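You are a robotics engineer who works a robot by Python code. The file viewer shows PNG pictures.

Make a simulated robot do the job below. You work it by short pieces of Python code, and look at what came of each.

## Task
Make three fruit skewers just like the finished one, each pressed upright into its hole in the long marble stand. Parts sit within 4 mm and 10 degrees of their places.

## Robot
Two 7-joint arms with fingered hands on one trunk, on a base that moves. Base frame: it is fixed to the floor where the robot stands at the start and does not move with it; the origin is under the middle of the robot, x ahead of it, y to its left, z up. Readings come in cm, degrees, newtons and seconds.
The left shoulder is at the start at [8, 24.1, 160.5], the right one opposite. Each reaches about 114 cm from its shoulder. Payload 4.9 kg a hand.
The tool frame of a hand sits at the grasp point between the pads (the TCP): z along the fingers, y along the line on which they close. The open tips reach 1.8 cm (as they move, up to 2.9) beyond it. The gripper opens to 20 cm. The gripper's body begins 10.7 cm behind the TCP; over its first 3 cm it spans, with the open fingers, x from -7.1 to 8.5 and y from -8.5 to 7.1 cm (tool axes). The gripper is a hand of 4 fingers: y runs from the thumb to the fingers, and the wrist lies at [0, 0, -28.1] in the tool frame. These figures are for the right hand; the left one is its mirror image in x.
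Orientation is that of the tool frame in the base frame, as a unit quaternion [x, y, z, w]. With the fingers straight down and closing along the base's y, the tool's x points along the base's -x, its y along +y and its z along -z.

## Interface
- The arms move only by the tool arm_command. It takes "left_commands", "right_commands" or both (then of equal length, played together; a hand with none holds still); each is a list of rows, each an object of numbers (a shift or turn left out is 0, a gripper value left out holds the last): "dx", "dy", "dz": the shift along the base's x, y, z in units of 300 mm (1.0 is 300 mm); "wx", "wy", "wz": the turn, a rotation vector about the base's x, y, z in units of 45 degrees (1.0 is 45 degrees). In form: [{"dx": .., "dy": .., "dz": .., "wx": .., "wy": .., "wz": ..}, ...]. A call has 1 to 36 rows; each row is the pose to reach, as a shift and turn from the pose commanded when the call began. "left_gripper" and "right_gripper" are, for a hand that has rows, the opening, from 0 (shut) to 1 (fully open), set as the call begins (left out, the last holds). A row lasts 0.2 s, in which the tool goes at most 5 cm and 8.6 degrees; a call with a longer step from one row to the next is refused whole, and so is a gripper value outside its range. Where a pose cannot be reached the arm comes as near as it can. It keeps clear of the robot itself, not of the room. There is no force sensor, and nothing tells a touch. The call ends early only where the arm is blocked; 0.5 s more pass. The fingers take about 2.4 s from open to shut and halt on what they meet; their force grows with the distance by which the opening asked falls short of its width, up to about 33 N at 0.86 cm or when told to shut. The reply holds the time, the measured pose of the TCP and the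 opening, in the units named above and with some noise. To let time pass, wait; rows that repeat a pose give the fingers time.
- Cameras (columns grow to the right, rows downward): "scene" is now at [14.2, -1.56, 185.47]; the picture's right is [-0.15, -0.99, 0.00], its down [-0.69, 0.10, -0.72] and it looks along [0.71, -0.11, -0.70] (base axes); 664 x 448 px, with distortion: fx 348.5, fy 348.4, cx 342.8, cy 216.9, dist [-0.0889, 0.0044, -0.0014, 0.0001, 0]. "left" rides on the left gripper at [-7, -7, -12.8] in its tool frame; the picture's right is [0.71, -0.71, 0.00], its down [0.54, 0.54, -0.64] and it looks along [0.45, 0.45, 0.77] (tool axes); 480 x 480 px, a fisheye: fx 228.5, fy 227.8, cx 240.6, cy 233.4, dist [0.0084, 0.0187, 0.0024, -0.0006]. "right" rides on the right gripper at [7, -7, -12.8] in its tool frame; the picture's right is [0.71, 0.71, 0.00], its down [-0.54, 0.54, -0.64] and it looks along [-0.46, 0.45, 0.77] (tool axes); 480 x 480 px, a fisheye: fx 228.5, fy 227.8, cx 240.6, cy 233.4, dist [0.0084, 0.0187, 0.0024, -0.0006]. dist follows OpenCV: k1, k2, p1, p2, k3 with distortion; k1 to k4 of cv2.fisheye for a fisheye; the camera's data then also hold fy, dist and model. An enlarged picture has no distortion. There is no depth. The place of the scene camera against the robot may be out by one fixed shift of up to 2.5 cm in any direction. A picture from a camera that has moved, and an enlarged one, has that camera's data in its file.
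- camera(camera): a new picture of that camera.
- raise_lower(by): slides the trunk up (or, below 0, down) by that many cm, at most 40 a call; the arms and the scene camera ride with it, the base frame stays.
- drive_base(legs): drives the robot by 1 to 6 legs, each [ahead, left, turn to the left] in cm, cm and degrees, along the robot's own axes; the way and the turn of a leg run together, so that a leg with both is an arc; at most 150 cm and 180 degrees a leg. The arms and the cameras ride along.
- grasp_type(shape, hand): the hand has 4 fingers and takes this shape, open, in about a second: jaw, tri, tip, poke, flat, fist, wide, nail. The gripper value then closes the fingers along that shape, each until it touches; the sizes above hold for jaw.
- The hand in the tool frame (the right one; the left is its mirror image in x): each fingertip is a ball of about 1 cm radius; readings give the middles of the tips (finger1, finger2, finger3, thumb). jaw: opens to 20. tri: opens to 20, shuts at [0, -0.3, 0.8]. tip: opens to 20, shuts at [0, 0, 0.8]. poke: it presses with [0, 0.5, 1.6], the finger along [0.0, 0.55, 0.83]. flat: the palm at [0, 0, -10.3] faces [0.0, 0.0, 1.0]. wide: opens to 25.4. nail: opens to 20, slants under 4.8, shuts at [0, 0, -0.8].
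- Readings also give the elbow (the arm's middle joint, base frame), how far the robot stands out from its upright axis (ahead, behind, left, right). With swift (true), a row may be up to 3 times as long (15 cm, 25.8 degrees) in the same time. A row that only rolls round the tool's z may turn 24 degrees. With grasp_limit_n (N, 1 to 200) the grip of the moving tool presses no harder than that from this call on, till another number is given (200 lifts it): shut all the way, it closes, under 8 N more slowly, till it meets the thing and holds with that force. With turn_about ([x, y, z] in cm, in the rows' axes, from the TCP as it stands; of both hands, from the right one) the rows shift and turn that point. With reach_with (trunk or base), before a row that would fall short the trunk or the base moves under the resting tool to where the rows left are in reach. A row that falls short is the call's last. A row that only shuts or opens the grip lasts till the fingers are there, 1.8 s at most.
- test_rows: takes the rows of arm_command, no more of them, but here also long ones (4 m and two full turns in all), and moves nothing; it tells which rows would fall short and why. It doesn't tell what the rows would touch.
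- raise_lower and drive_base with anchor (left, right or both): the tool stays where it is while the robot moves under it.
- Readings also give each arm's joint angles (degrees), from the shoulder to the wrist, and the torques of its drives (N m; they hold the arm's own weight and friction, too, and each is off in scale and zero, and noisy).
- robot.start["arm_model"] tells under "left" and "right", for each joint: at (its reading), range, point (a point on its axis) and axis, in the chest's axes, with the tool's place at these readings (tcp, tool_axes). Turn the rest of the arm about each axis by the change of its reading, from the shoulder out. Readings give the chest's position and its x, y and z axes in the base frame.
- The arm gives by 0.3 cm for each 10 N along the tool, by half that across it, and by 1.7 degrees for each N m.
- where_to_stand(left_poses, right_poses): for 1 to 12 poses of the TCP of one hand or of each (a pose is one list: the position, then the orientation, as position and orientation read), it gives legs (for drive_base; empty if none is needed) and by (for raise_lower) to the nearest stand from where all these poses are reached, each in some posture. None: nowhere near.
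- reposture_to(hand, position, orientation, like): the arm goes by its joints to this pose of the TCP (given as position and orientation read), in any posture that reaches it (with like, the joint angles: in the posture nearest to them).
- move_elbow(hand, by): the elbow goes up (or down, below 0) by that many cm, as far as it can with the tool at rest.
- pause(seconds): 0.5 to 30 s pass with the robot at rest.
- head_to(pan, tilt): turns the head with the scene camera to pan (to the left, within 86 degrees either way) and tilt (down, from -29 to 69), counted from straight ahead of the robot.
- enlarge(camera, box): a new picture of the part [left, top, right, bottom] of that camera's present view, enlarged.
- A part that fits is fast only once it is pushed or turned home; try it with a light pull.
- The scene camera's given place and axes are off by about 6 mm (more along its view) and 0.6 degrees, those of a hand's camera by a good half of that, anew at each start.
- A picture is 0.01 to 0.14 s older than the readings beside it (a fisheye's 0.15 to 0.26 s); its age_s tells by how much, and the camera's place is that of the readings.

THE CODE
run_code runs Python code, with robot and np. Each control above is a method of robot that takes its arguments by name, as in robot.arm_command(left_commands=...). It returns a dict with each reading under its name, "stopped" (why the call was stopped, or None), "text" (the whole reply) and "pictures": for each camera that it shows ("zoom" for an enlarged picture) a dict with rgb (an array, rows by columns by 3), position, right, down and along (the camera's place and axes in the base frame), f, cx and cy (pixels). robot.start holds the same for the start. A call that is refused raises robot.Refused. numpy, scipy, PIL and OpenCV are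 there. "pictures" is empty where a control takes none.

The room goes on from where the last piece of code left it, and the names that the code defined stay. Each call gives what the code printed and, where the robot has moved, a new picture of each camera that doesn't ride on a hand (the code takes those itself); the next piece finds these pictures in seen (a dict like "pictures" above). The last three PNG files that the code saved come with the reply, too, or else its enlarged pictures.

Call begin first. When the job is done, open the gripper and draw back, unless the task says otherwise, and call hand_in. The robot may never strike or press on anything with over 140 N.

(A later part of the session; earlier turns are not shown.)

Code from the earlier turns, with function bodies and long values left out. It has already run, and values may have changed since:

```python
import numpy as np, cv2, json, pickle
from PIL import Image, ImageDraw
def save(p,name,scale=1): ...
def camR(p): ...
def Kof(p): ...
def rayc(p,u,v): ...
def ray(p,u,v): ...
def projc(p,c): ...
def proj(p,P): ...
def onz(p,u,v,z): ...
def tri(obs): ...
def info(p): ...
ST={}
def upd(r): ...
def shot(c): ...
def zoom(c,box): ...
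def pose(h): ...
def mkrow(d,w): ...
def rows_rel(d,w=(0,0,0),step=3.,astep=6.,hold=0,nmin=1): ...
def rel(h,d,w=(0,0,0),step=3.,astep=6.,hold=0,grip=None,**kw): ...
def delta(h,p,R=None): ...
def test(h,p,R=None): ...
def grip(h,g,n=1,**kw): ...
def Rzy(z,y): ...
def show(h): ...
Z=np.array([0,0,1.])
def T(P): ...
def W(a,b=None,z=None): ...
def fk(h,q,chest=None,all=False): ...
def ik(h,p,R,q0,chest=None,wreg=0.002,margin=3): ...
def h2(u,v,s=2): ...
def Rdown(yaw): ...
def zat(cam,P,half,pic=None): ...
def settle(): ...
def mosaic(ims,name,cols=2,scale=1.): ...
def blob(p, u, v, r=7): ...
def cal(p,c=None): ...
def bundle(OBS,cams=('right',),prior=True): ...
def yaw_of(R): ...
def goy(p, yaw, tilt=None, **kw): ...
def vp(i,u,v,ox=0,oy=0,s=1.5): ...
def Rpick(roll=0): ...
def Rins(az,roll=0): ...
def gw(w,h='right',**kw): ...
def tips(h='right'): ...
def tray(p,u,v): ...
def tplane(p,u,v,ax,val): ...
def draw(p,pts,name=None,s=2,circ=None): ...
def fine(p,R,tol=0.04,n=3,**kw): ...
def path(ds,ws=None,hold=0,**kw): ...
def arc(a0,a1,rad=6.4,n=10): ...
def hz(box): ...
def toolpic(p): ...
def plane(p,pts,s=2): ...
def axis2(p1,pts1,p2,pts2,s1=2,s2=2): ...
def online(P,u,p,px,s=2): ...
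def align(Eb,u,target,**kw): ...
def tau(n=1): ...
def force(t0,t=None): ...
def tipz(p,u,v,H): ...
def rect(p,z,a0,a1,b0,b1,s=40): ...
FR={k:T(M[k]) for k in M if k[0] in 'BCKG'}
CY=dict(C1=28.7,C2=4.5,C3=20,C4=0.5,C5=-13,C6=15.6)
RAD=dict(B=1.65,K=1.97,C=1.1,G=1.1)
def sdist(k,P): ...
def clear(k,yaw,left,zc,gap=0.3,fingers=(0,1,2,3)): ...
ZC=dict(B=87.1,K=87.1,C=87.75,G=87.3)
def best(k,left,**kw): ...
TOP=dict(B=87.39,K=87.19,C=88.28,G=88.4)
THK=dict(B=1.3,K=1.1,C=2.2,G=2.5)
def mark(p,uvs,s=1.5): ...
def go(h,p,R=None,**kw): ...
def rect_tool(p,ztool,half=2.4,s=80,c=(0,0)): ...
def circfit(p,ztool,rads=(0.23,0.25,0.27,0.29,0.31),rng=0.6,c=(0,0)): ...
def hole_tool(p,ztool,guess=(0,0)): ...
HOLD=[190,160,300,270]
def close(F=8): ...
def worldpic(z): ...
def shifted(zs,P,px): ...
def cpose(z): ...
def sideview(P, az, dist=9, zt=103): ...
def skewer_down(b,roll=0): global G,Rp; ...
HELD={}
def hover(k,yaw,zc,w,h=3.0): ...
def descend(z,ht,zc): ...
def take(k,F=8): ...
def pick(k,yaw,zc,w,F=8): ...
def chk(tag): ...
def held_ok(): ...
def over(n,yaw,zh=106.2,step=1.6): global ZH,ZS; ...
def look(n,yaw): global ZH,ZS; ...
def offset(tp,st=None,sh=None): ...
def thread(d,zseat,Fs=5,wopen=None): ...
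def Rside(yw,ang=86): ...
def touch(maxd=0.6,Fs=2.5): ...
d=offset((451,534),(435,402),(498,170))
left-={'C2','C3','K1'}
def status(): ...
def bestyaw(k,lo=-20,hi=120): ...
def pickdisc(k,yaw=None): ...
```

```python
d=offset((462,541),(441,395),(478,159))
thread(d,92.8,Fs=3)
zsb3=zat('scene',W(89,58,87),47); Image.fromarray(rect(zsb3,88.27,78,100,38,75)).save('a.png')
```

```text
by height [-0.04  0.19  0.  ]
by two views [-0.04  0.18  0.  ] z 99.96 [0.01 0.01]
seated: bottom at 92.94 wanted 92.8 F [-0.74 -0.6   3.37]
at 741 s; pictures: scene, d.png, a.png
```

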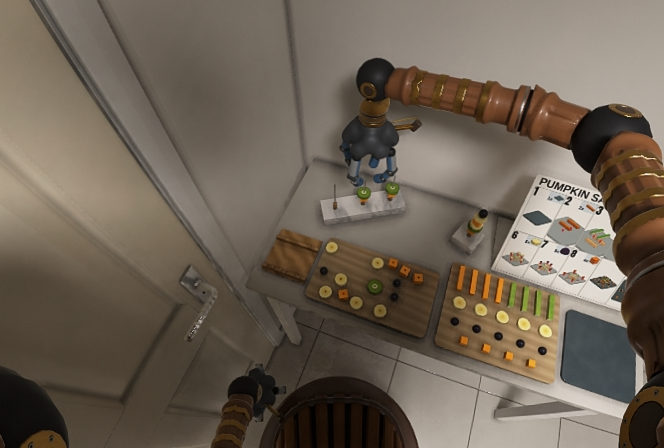

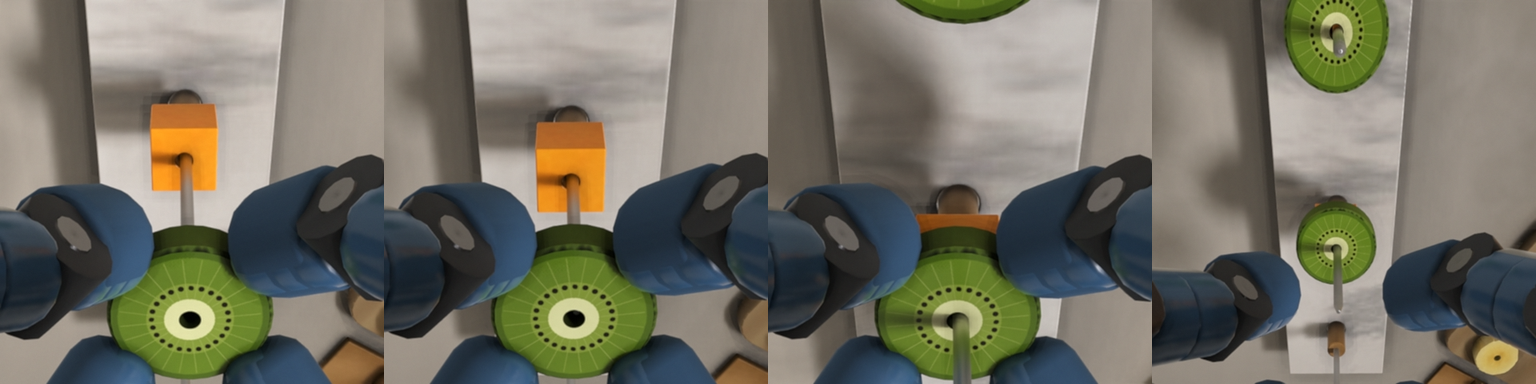

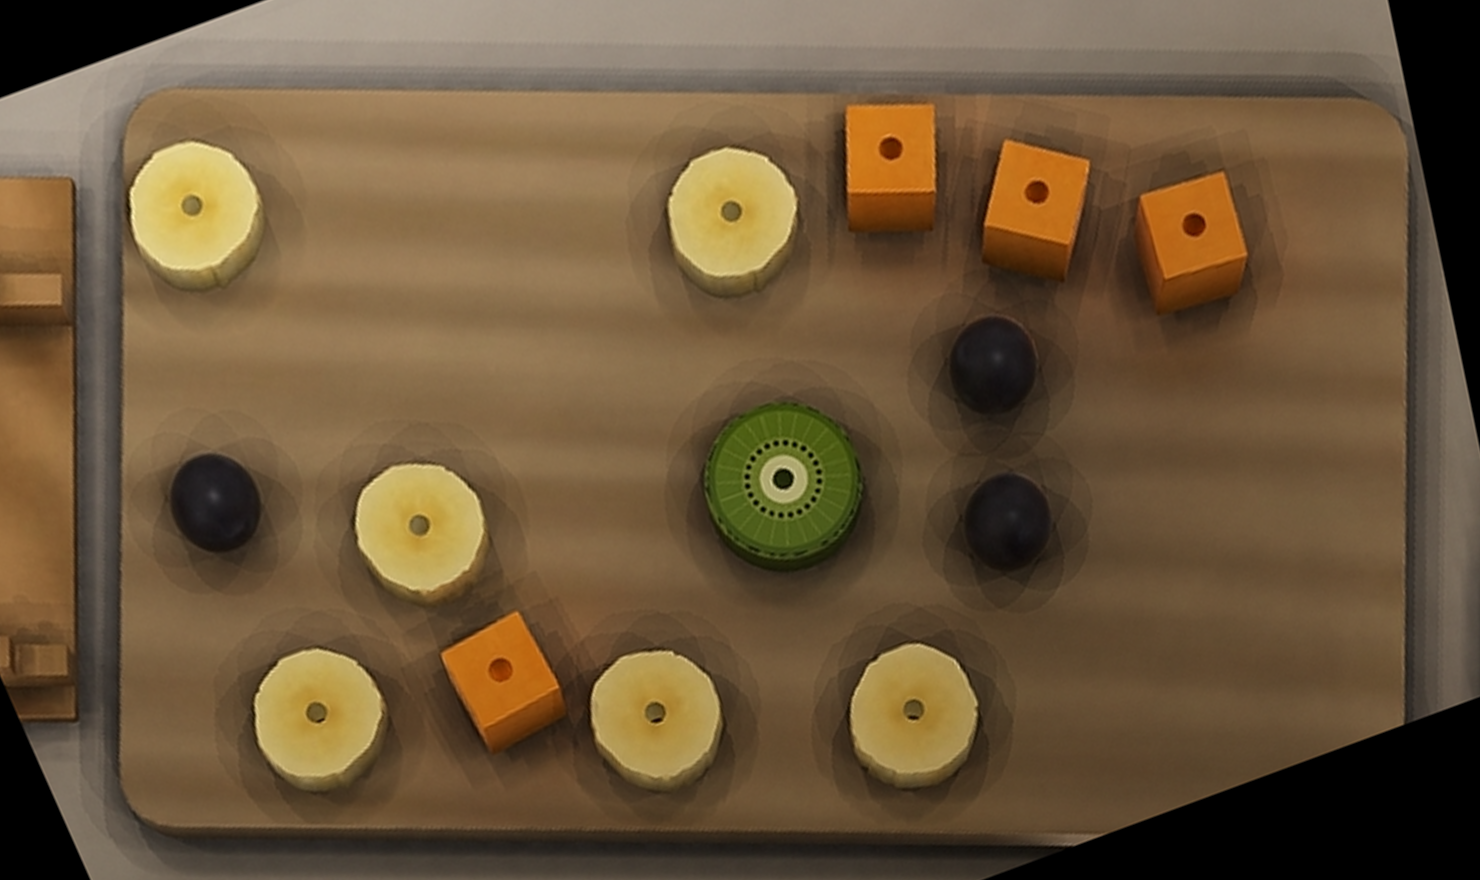

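```python
RAD['B']=1.62
pickdisc('B6'); over(3,76)
```

```text
B6 (np.float64(0.29897407769089), 'C4', 60)
hover B6 [94.97 56.7  91.04] hole in tool [-0.03 -0.1   3.65] expected [-0.11 -0.12  3.64] w 3.7
down [95.01 56.68 88.23] F [ 0.24 -0.18  1.2 ]
touch after 3 TCP z 88.18 F [ 0.05 -2.15  4.3 ]
closed [0.03 0.01 0.67] lifted [ 0.06 -0.04  0.67] 3.3 [[2.28, -0.14, 0.64], [-0.03, 2.33, 0.64], [-2.25, 0.01, 0.65], [0.06, -2.33, 0.71]]
hole now [ 0.05 -0.02  0.67]
over 3 [116.13  59.18 106.12] w 3.27 tilt [-0.04  0.24  0.1 ] expected tip px [453.29 543.43]
at 766 s; pictures: scene, a.png, b.png, c.png
```

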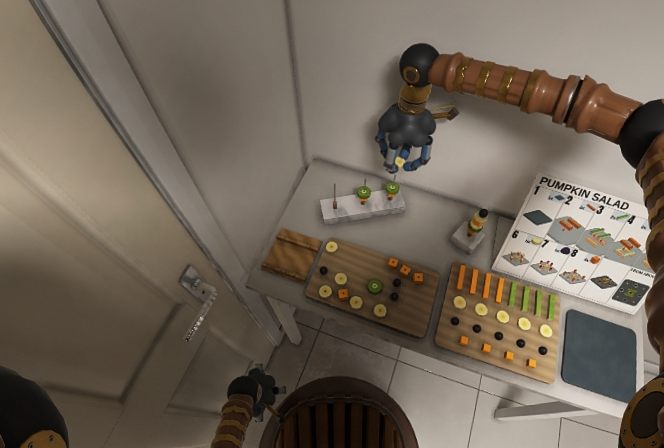

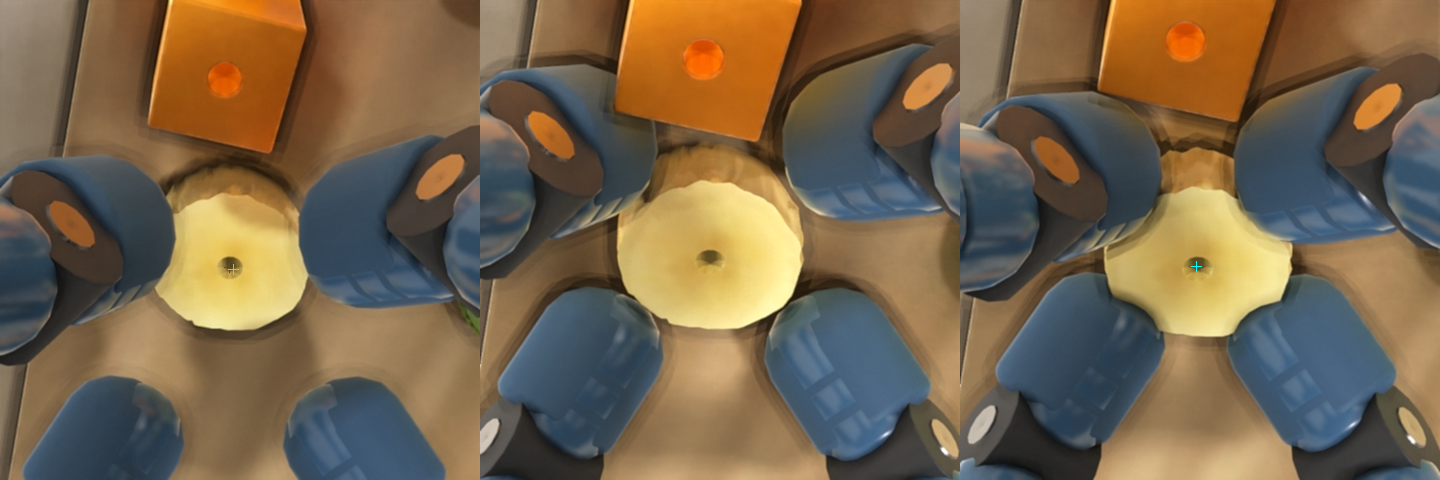

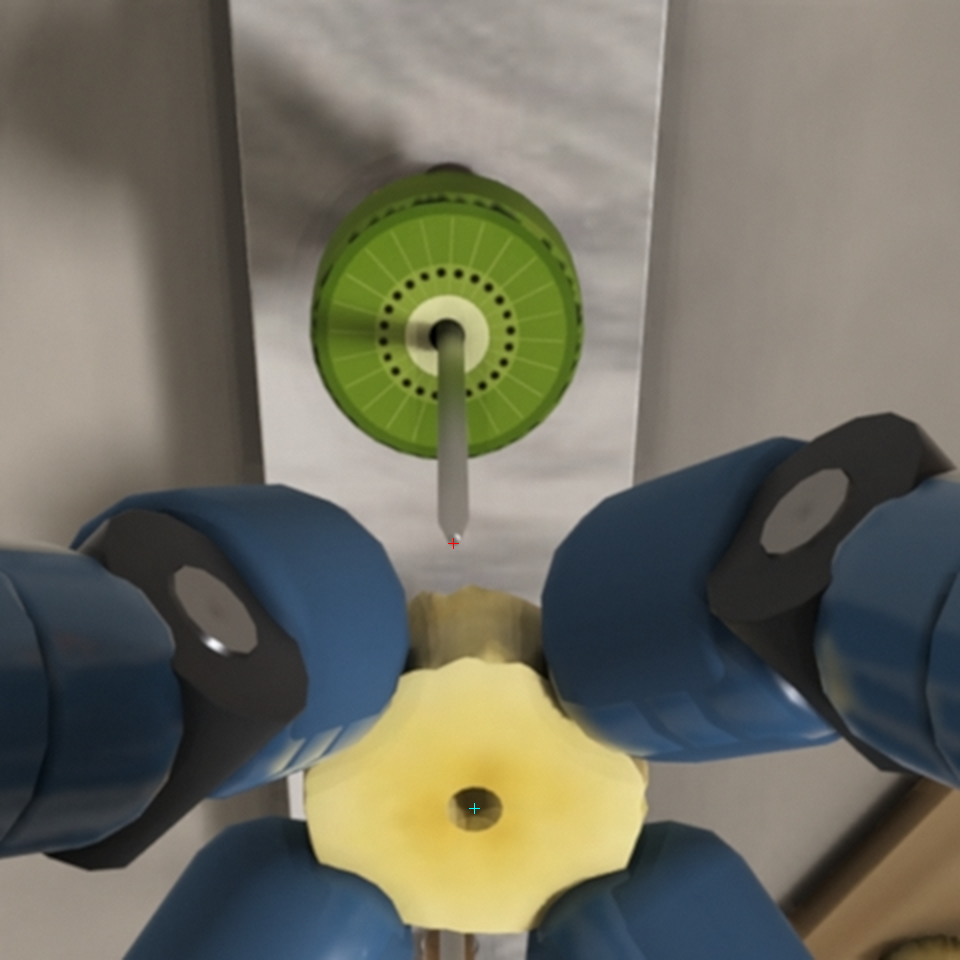

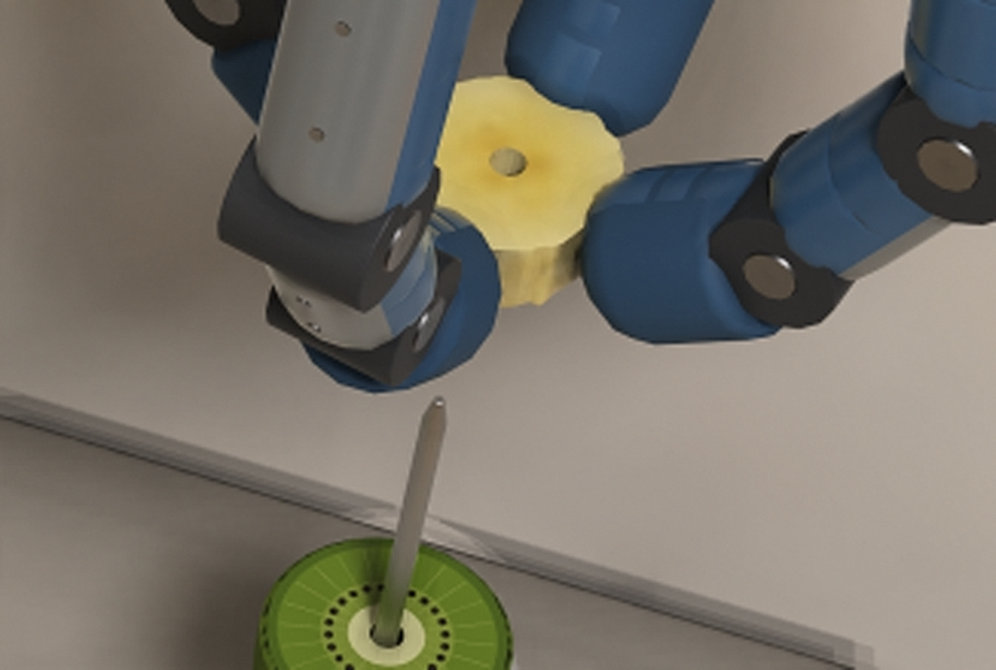

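```python
d=offset((454,539),(438,403),(507,161))
thread(d,93.9,Fs=3); Image.open('d.png').save('e.png')
pickdisc('B4'); over(2,76)
mosaic([np.array(Image.open('e.png').resize((1440,360))),np.array(Image.open('a.png'))],'a.png',1)
im=Image.open('b.png'); im.load(); im.save('b.png'); im=Image.open('c.png'); im.load(); im.save('c.png')
```

```text
by height [0.05 0.22 0.  ]
by two views [0.03 0.24 0.  ] z 99.89 [0.01 0.01]
seated: bottom at 93.97 wanted 93.9 F [ 0.74 -0.16  5.25]
B4 (np.float64(0.34804024704201963), 'C1', 30)
hover B4 [82.65 58.26 91.01] hole in tool [0.03 0.36 3.62] expected [-0.05  0.43  3.62] w 3.85
down [82.53 58.65 88.25] F [-0.13 -0.05  1.95]
touch after 2 TCP z 88.13 F [ 0.49 -1.97  3.07]
closed [0.06 0.05 0.67] lifted [0.06 0.02 0.67] 3.2 [[2.31, 0.0, 0.66], [0.01, 2.41, 0.7], [-2.3, -0.03, 0.53], [0.02, -2.35, 0.68]]
hole now [0.1  0.05 0.67]
over 2 [111.81  66.34 106.18] w 3.15 tilt [-0.02  0.13 -0.09] expected tip px [453.91 545.65]
at 815 s; pictures: scene, a.png, b.png, c.png
```

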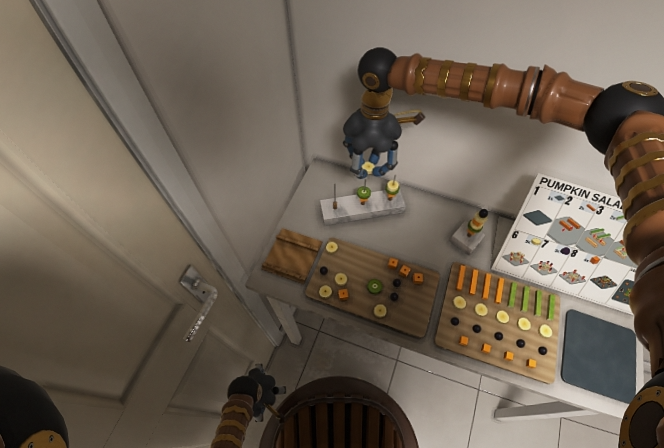

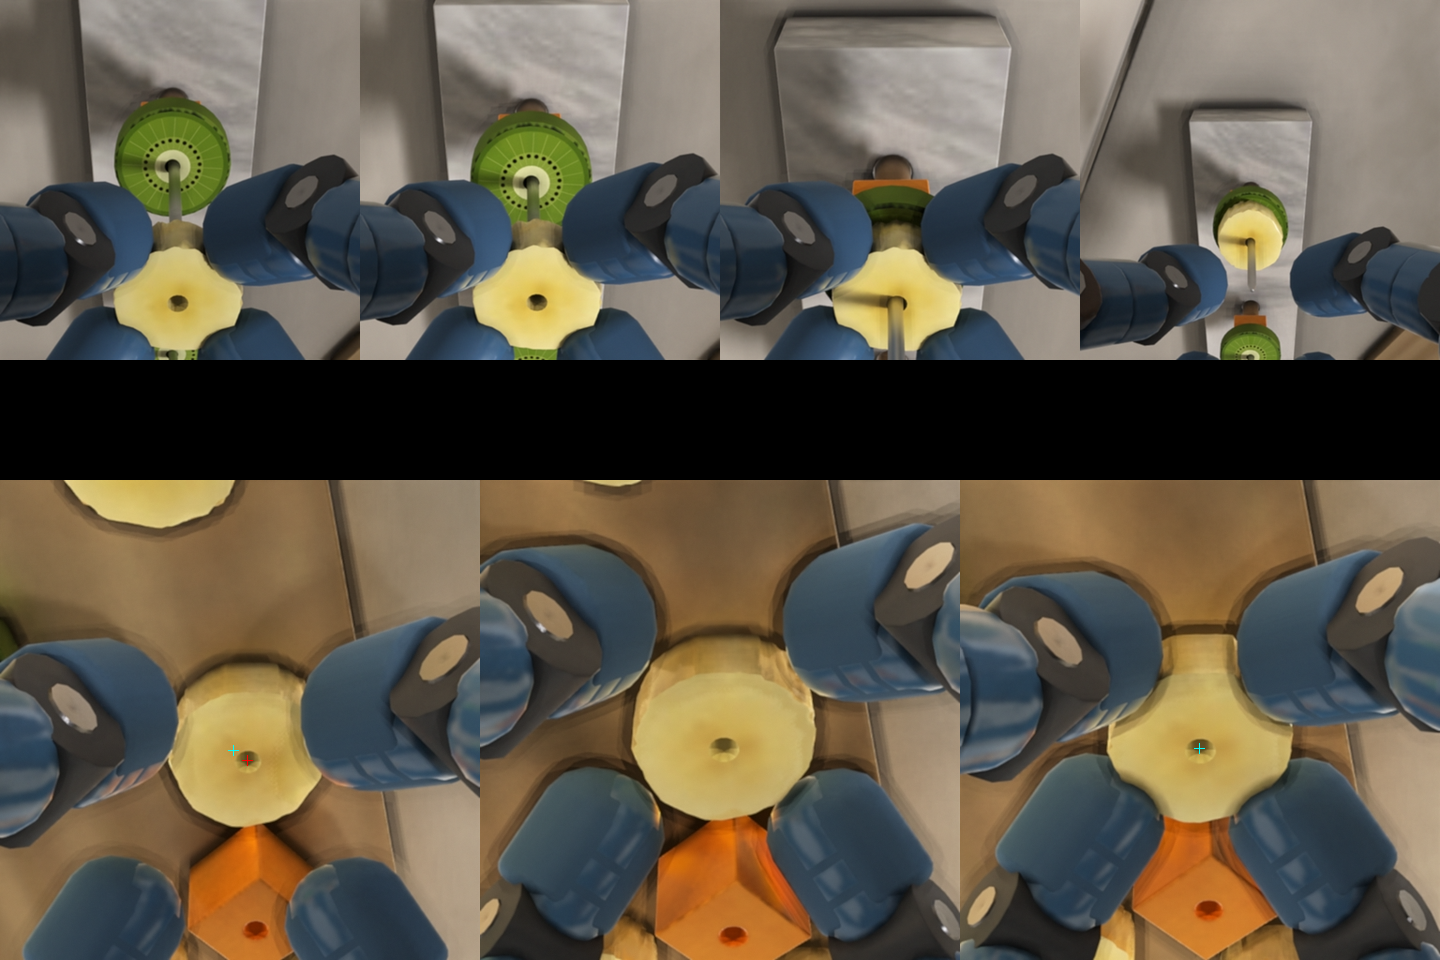

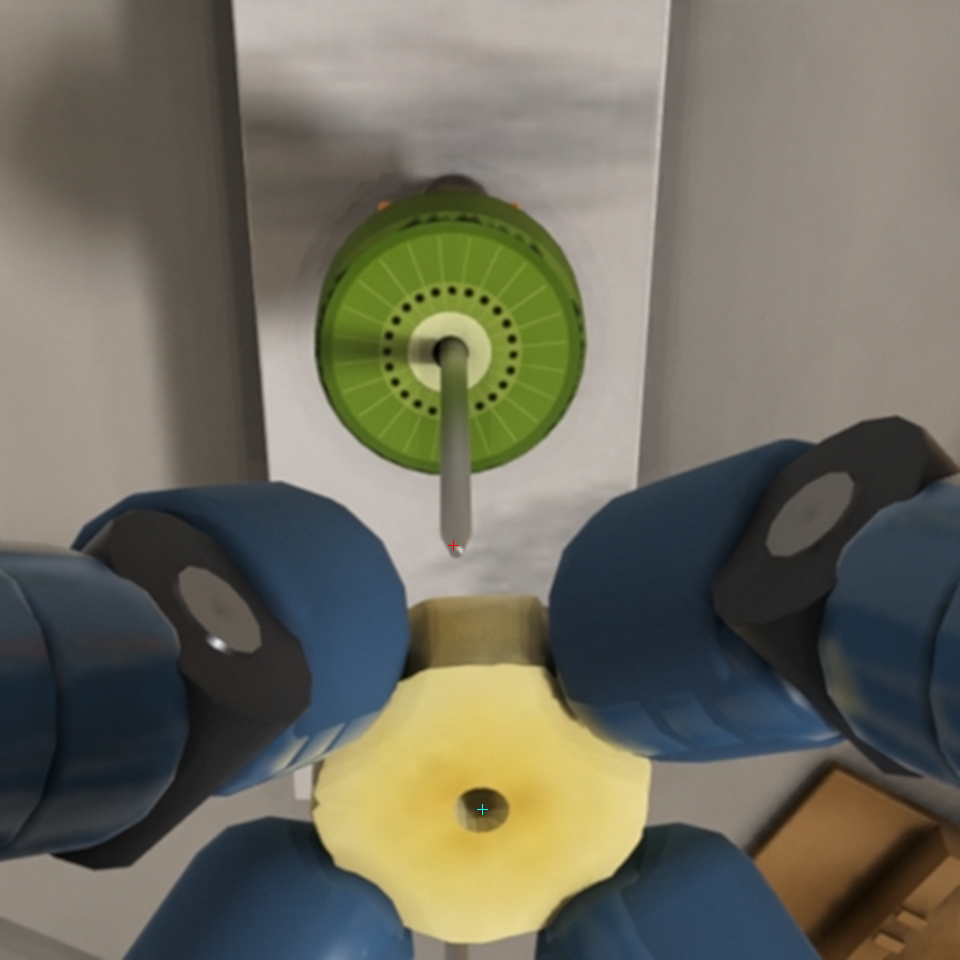

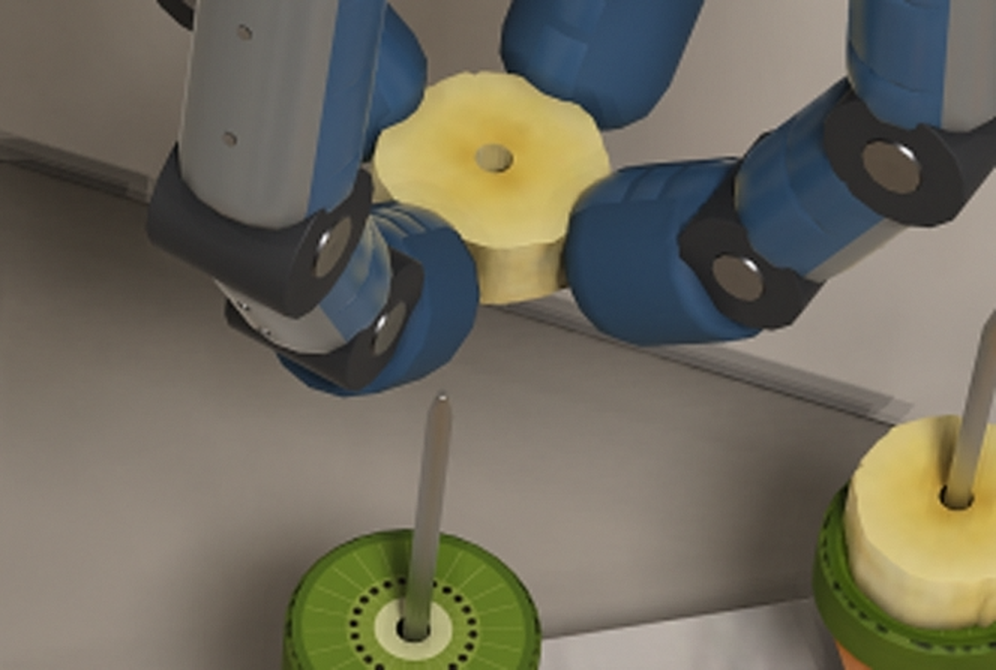

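```python
d=offset((457,550),(442,397),(493,157))
thread(d,93.9,Fs=3)
go('right',W(100,60,106),Rdown(85)); go('right',W(93,55,99),Rdown(90.5))
upd(robot.grasp_type(shape='tip',hand='right')); gw(2.9); settle(); print(ST['right_fingertips'])
z,ht=hover('C4',90.5,87.45,2.9); print(T(tips()))
save(z['mark'],'a.png',1.5); zs=zat('scene',W(95,53,90),62); save(zs,'b.png',2)
```

```text
by height [0.   0.39 0.  ]
by two views [0.   0.38 0.  ] z 99.95 [0.01 0.01]
seated: bottom at 94.01 wanted 93.9 F [-0.1  -0.6   3.69]
[[14.07, 0.01, -0.86], [-0.03, 2.48, 0.81], [-14.58, -0.02, -1.3], [-0.01, -2.48, 0.82]]
hover C4 [96.07 52.62 91.2 ] hole in tool [-0.07 -0.19  2.92] expected [-0.09 -0.2   2.92] w 3.03
[[96.21 38.6  92.06]
 [93.58 52.67 90.39]
 [95.92 67.25 92.5 ]
 [98.54 52.71 90.38]]
at 847 s; pictures: scene, d.png, a.png, b.png
```

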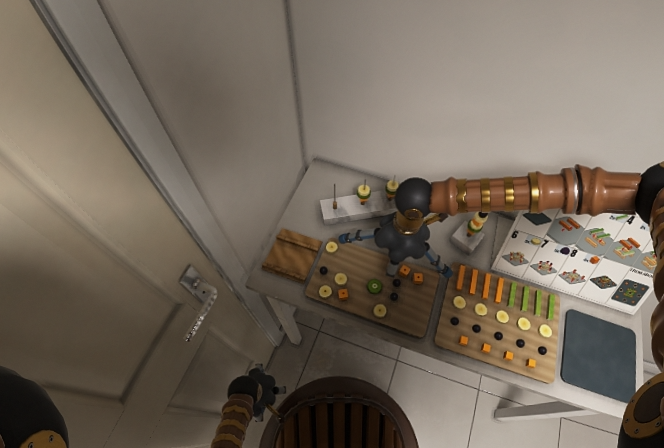

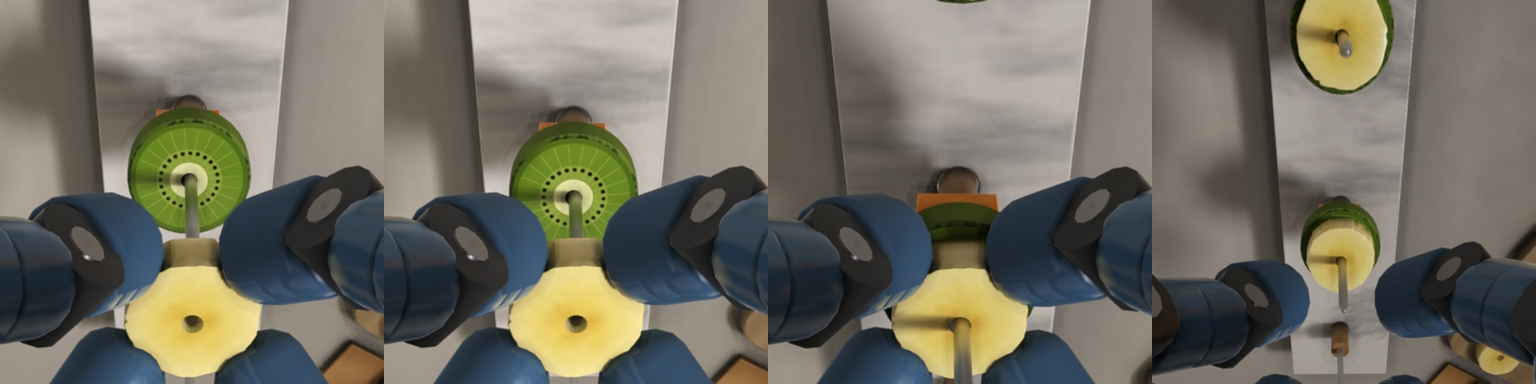

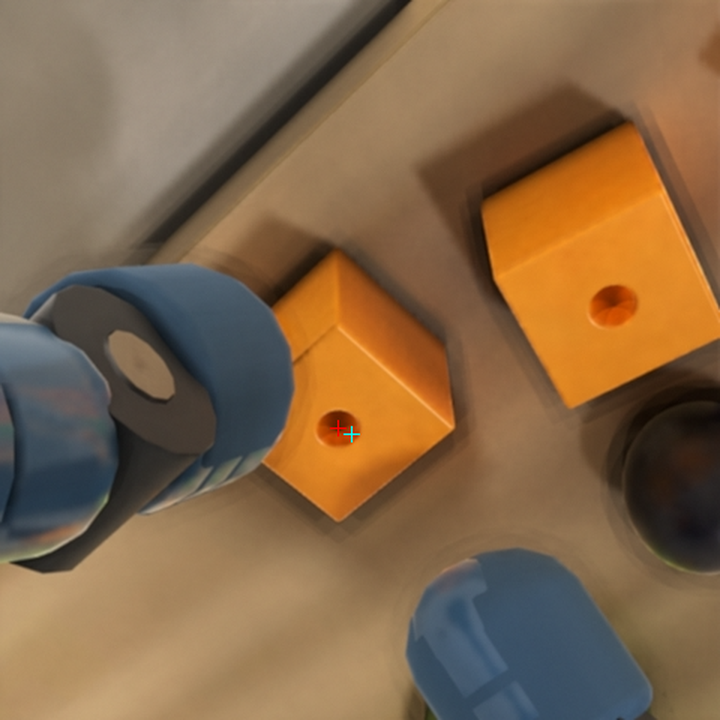

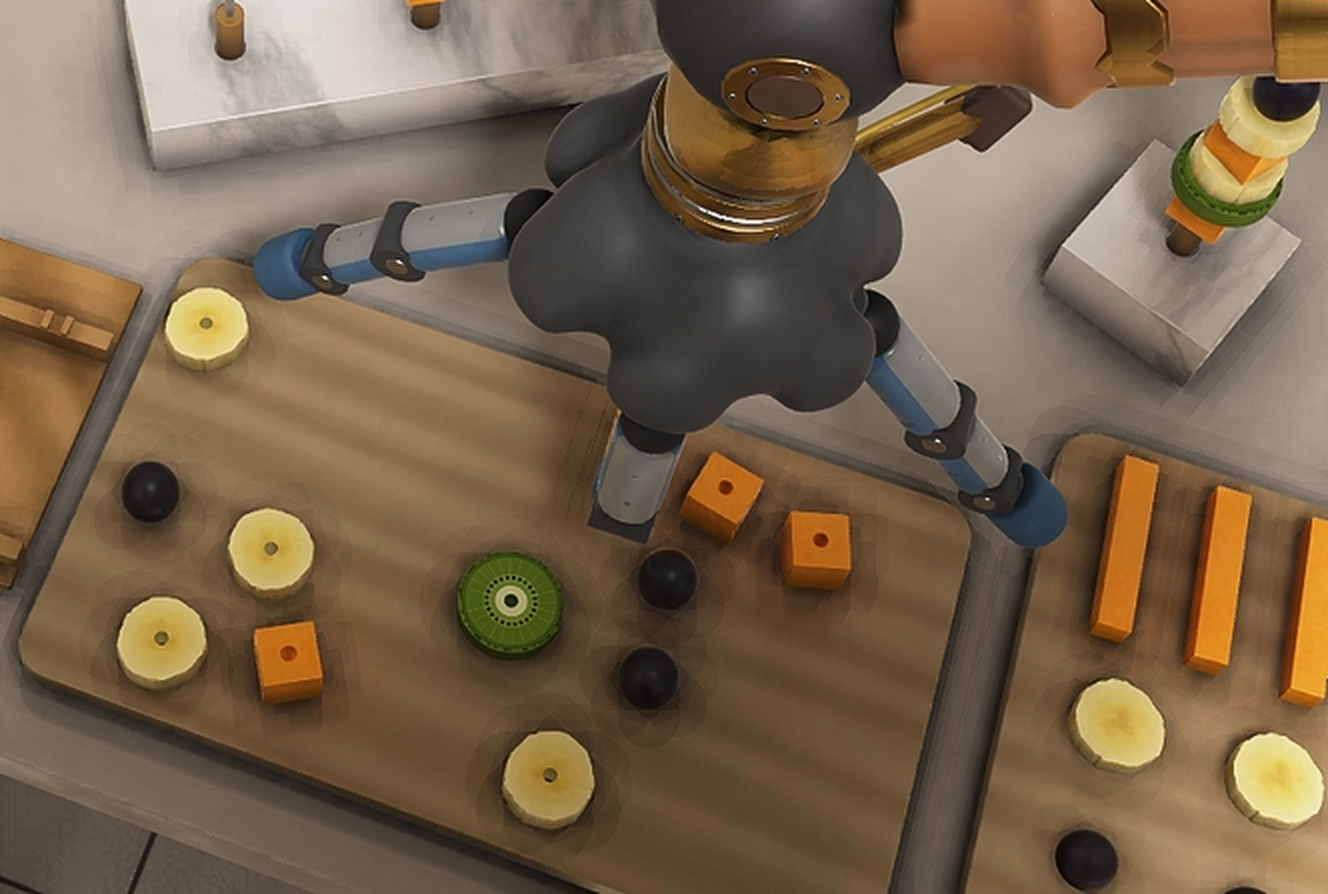

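```python
def relocate(k,z,ht,zc,dest,dyaw):
    descend(z,ht,zc); print(T(tips())); gw(1.9); settle(); print(ST['right_width'],ST['right_fingertips']); ims=[hz(HOLD)]
    rel('right',Z*1.6,step=0.4); settle(); ims.append(hz(HOLD))
    d=W(*(np.array(dest)-FR[k][:2]),0); rel('right',d,Z*np.radians(dyaw),step=1,astep=3); settle(); ims.append(hz(HOLD))
    rel('right',-Z*1.2,step=0.4); settle(); t0=tau(2); rel('right',-Z*0.42,step=0.15); settle(); print('set down',T(pose('right')[0]),force(t0))
    gw(3.0); rel('right',Z*4,step=1.2); settle(); ims.append(hz([190,130,300,240])); mosaic(ims,'a.png',4,0.8)
    FR[k][:2]=dest; CY[k]+=dyaw
relocate('C4',z,ht,87.55,(94,62),20)
z,ht=hover('C6',105.6,87.7,2.9); print(T(tips()))
save(z['mark'],'c.png',1.2); zs=zat('scene',W(95,48,90),66); save(zs,'b.png',2)
```

```text
down [96.34 52.62 88.32] F [ 0.41 -0.04 -0.55]
[[96.49 38.55 89.18]
 [93.86 52.62 87.51]
 [96.2  67.2  89.62]
 [98.82 52.66 87.5 ]]
2.01 [[12.31, 0.01, 0.32], [0.02, 1.83, 0.72], [-12.17, 0.03, 0.38], [-0.01, -1.89, 0.66]]
set down [94.1  62.04 88.31] [-0.06  0.11  0.99]
hover C6 [94.49 45.19 91.47] hole in tool [ 0.07 -0.    3.19] expected [0.01 0.11 3.19] w 2.92
[[98.45 31.14 92.74]
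 [92.12 44.52 90.61]
 [90.55 59.08 92.61]
 [96.81 45.9  90.66]]
at 867 s; pictures: scene, a.png, c.png, b.png
```

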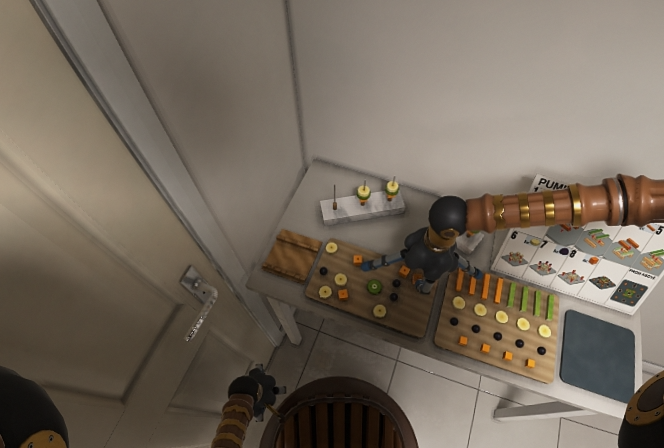

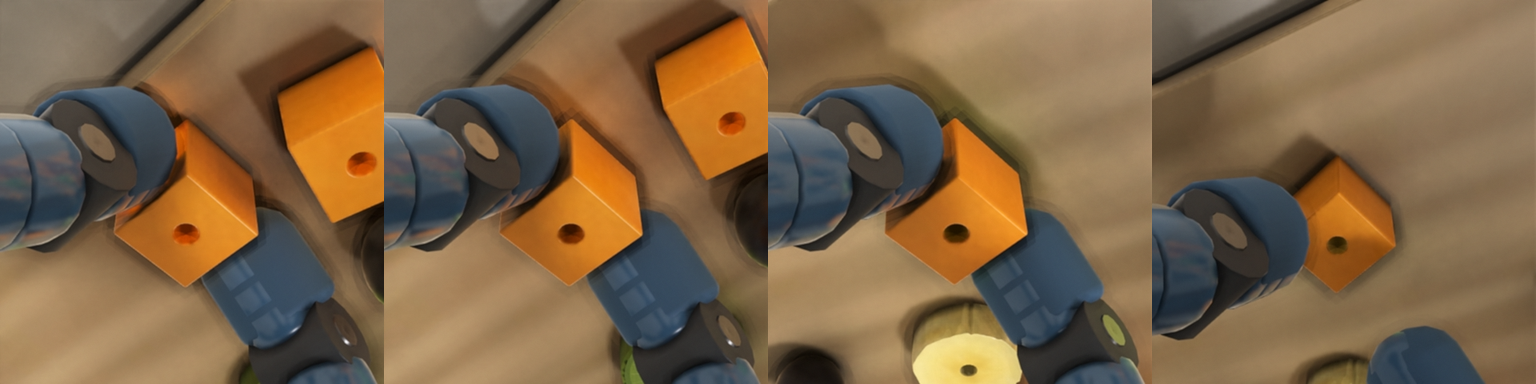

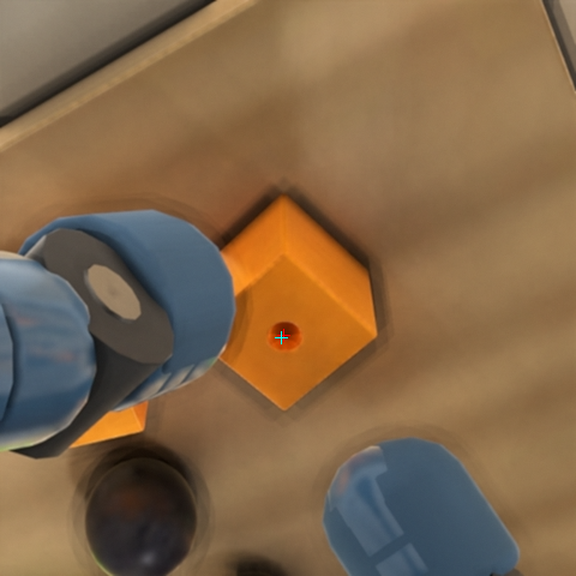

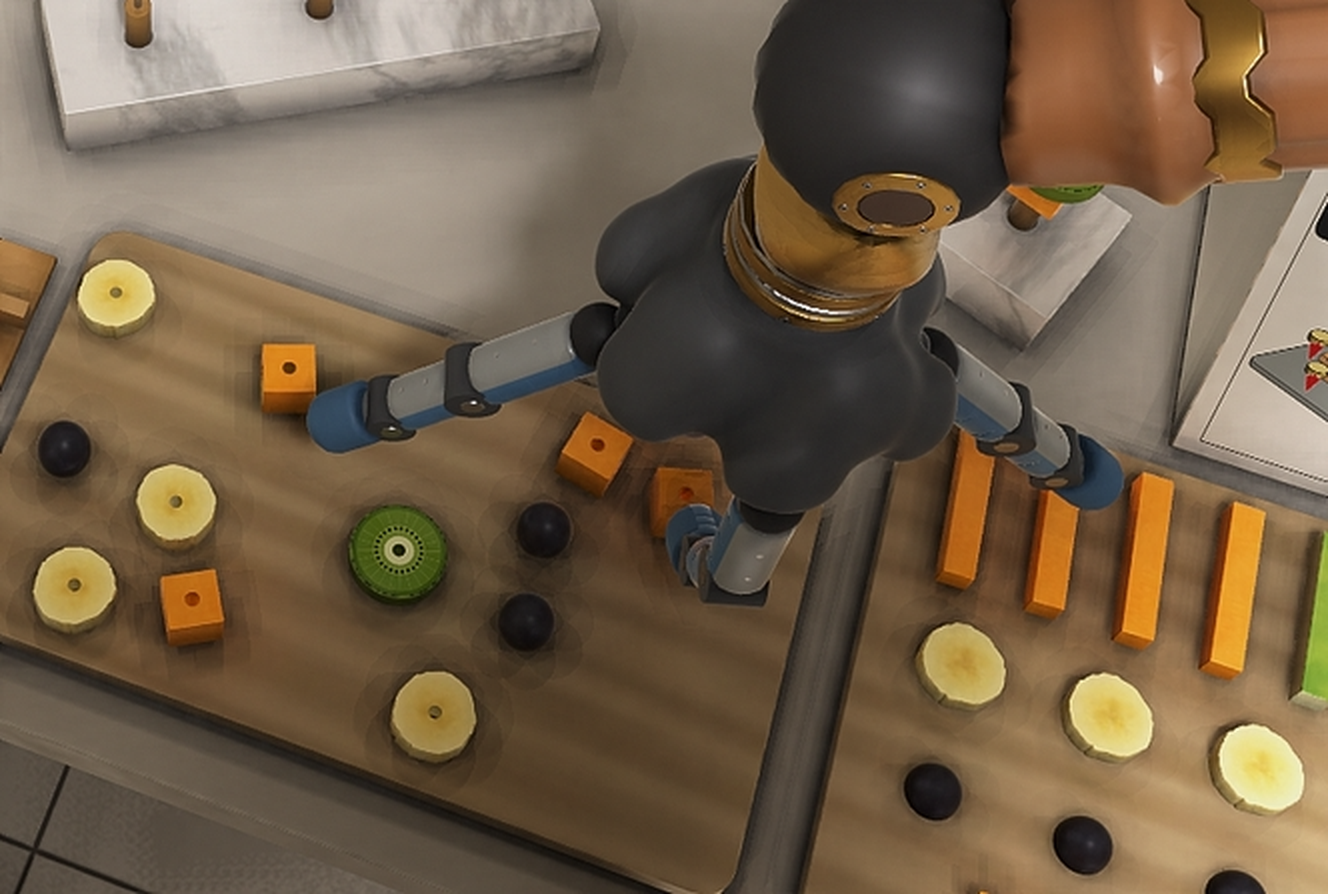

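```python
import inspect
print(FR,CY,left)
p,R=pose('right'); print(T(p),R)
print(tips())
```

```text
{'B1': array([95.28, 70.45, 87.24]), 'B2': array([87.18, 64.61, 87.41]), 'B3': array([82.47, 67.22, 87.38]), 'B4': array([82.47, 58.67, 87.38]), 'B5': array([82.56, 52.15, 87.4 ]), 'B6': array([95.1 , 56.74, 87.42]), 'C1': array([83.25, 62.48, 88.27]), 'C2': array([82.08, 46.74, 88.28]), 'C3': array([103.88,  56.95,  87.2 ]), 'C4': array([94.  , 62.  , 88.33]), 'C5': array([95.2 , 49.06, 88.33]), 'C6': array([94.39, 45.15, 88.3 ]), 'G1': array([87.8, 70. , 86.8]), 'G2': array([91.34, 50.1 , 87.02]), 'G3': array([87.37, 49.75, 86.89]), 'K1': array([93.49, 61.99, 87.18]), 'K2': array([88.44, 55.44, 87.22]), 'K3': array([89.02, 44.98, 87.2 ])} {'C1': 28.7, 'C2': 4.5, 'C3': 20, 'C4': 20.5, 'C5': -13, 'C6': 15.6} {'G3', 'B3', 'C1', 'K2', 'B2', 'C5', 'G2', 'C6', 'G1', 'B5', 'C4', 'B1'}
[94.43 45.22 91.41] Rotation.from_matrix(array([[-0.11, -0.99,  0.  ],
                            [-0.99,  0.11, -0.  ],
                            [-0.  , -0.  , -1.  ]]))
[[102.94  -8.01  92.74]
 [102.09   6.77  90.61]
 [106.09  20.86  92.61]
 [106.96   6.29  90.66]]
at 867 s; pictures: none, as the robot has not moved
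```

```python
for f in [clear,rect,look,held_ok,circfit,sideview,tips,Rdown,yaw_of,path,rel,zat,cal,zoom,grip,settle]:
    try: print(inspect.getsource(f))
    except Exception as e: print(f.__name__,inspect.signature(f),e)
print(TOP,RAD,THK,ZC)
status()
r=robot.camera(camera='scene'); pic=r['pictures']['scene']
from PIL import Image
Image.fromarray(pic['rgb']).resize((1328,896)).save('a.png')
```

```text
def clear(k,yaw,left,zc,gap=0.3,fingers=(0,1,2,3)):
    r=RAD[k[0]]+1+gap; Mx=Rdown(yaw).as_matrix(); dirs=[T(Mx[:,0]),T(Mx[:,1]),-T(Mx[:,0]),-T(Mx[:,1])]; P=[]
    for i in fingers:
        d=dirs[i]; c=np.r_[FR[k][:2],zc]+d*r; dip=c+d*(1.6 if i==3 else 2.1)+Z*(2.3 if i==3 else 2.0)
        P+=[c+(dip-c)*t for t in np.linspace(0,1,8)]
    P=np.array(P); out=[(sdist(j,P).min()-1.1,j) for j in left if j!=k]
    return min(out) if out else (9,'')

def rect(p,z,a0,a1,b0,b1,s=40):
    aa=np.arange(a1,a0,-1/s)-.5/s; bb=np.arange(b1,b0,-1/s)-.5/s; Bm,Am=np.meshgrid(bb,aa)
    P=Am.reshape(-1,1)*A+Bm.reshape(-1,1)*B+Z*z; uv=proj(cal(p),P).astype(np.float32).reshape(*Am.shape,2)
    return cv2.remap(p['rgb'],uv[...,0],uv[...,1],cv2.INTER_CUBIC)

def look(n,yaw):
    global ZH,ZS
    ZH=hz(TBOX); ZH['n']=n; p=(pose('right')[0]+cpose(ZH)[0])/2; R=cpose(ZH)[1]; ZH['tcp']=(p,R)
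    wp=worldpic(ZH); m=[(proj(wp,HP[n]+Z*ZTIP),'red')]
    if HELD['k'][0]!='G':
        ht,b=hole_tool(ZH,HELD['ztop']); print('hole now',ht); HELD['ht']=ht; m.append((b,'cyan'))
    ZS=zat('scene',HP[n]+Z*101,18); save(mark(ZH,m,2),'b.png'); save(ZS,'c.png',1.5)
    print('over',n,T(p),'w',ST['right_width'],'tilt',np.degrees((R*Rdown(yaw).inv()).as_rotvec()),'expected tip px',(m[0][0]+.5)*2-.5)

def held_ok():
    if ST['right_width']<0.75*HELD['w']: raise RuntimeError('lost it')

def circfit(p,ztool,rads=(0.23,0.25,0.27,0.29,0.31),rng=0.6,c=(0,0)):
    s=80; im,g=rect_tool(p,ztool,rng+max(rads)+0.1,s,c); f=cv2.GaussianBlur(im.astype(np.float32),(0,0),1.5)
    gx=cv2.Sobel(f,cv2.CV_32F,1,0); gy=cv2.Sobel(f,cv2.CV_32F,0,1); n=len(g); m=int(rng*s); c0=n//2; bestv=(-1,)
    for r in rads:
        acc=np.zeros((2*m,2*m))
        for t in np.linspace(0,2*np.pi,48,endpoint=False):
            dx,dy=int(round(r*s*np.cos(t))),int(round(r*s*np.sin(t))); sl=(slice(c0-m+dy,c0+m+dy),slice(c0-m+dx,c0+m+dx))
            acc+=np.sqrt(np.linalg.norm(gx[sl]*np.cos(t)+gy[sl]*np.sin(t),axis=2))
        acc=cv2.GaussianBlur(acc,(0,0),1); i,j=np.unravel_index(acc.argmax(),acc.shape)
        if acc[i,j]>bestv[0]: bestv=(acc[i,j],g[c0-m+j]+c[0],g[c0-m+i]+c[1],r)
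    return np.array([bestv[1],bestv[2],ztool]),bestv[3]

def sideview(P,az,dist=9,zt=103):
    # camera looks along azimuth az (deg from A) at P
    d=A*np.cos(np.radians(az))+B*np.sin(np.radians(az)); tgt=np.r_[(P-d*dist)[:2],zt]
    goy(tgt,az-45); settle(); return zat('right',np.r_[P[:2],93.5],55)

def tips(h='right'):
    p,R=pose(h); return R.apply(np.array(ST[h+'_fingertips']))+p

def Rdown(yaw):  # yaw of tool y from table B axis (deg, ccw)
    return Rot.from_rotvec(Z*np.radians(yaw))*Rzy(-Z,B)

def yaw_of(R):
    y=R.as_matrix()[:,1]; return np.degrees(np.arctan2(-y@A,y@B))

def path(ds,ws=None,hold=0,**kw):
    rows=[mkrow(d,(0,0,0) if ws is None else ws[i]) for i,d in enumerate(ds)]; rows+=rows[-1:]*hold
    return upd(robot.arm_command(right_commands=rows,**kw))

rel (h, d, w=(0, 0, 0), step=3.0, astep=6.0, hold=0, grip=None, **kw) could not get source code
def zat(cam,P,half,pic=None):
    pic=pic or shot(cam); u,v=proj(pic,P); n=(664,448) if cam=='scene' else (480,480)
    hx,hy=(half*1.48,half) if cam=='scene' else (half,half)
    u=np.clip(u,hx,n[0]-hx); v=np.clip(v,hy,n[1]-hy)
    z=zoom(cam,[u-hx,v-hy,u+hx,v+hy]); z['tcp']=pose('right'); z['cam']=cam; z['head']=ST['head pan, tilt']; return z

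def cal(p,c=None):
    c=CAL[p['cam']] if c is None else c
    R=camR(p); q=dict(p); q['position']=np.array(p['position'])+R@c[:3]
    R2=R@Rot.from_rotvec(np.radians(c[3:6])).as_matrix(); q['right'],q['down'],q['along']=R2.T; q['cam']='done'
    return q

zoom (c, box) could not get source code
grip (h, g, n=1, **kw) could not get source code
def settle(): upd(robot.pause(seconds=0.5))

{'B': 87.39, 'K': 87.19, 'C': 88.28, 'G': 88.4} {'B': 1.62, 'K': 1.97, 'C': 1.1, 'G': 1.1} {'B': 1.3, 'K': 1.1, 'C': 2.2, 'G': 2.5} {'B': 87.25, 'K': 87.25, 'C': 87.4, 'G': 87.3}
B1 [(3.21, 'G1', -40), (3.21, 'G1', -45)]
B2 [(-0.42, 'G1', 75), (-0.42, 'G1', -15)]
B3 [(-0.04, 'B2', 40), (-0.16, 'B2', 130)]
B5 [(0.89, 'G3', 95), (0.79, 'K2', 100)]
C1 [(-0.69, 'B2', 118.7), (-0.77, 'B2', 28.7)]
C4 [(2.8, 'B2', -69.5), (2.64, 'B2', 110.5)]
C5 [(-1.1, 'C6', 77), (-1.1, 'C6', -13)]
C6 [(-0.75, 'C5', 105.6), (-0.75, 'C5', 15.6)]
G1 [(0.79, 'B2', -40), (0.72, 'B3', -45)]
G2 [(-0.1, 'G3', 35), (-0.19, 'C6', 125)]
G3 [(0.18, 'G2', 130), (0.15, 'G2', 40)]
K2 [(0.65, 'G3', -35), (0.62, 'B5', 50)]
at 867 s; pictures: a.png
```

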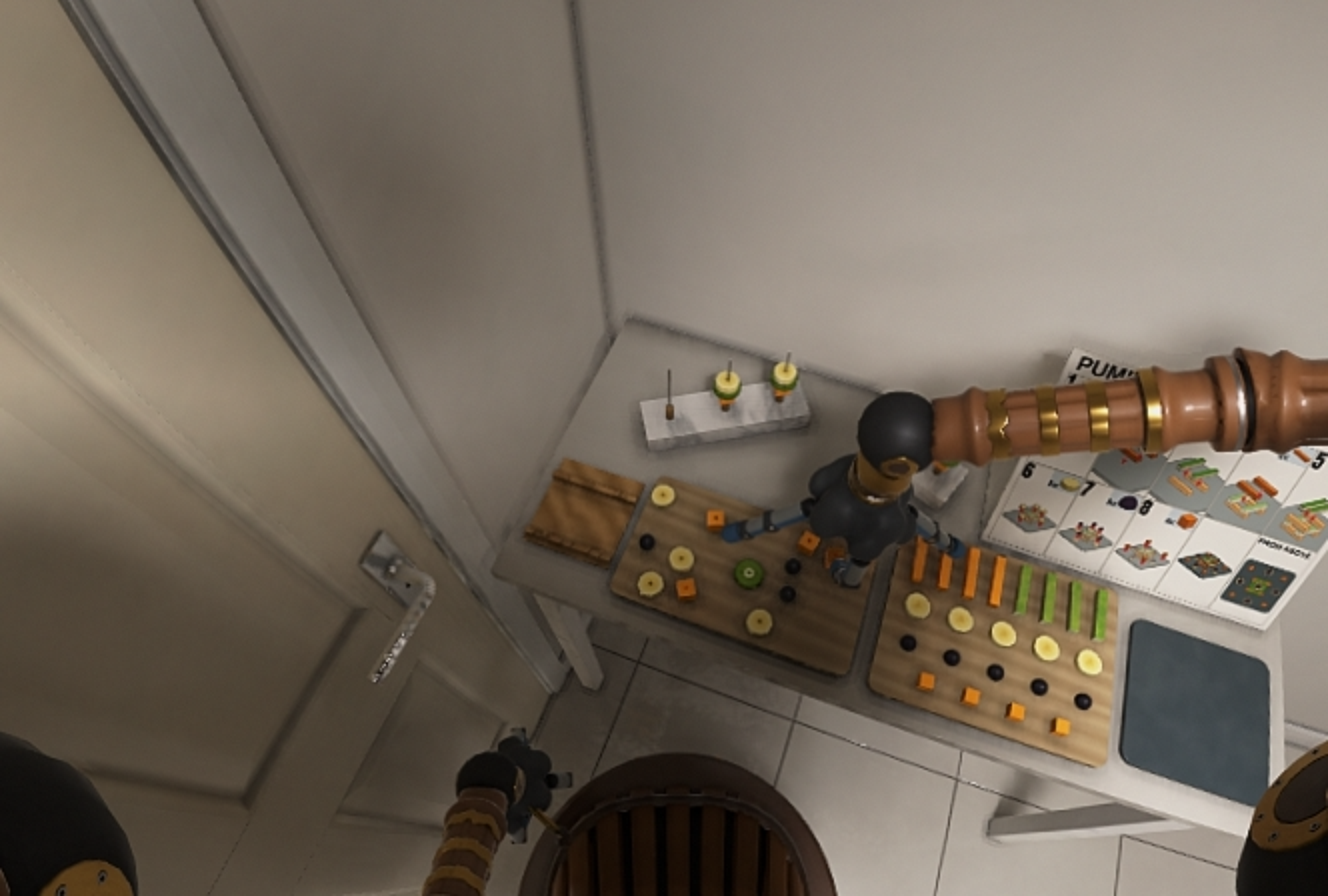

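```python
z,ht=hover('C6',103,87.7,2.9)
def tilt_pinch(deg):
    R=pose('right')[1]; x=R.as_matrix()[:,0]; ax=np.cross(x,Z)   # +deg raises tool +x
    rel('right',np.zeros(3),ax*np.radians(deg)); settle()
tilt_pinch(2.5); print(T(tips()))
descend(z,ht,87.7); print(T(tips()))
pic=zat('scene',W(95,35,87),40); im=hz(HOLD); save(pic,'b.png',1.3); mosaic([z['mark'],im],'a.png',2,1)
```

```text
hover C6 [94.39 45.11 91.52] hole in tool [-0.04 -0.09  3.24] expected [-0.03 -0.    3.24] w 2.92
[[97.71 30.87 93.32]
 [92.04 44.44 90.66]
 [91.14 59.13 92.12]
 [96.79 45.6  90.7 ]]
down [94.55 45.12 88.56] F [ 0.15  0.04 -0.58]
[[97.92 30.94 90.53]
 [92.23 44.49 87.77]
 [91.3  59.18 89.13]
 [96.98 45.65 87.81]]
at 871 s; pictures: scene, b.png, a.png
```

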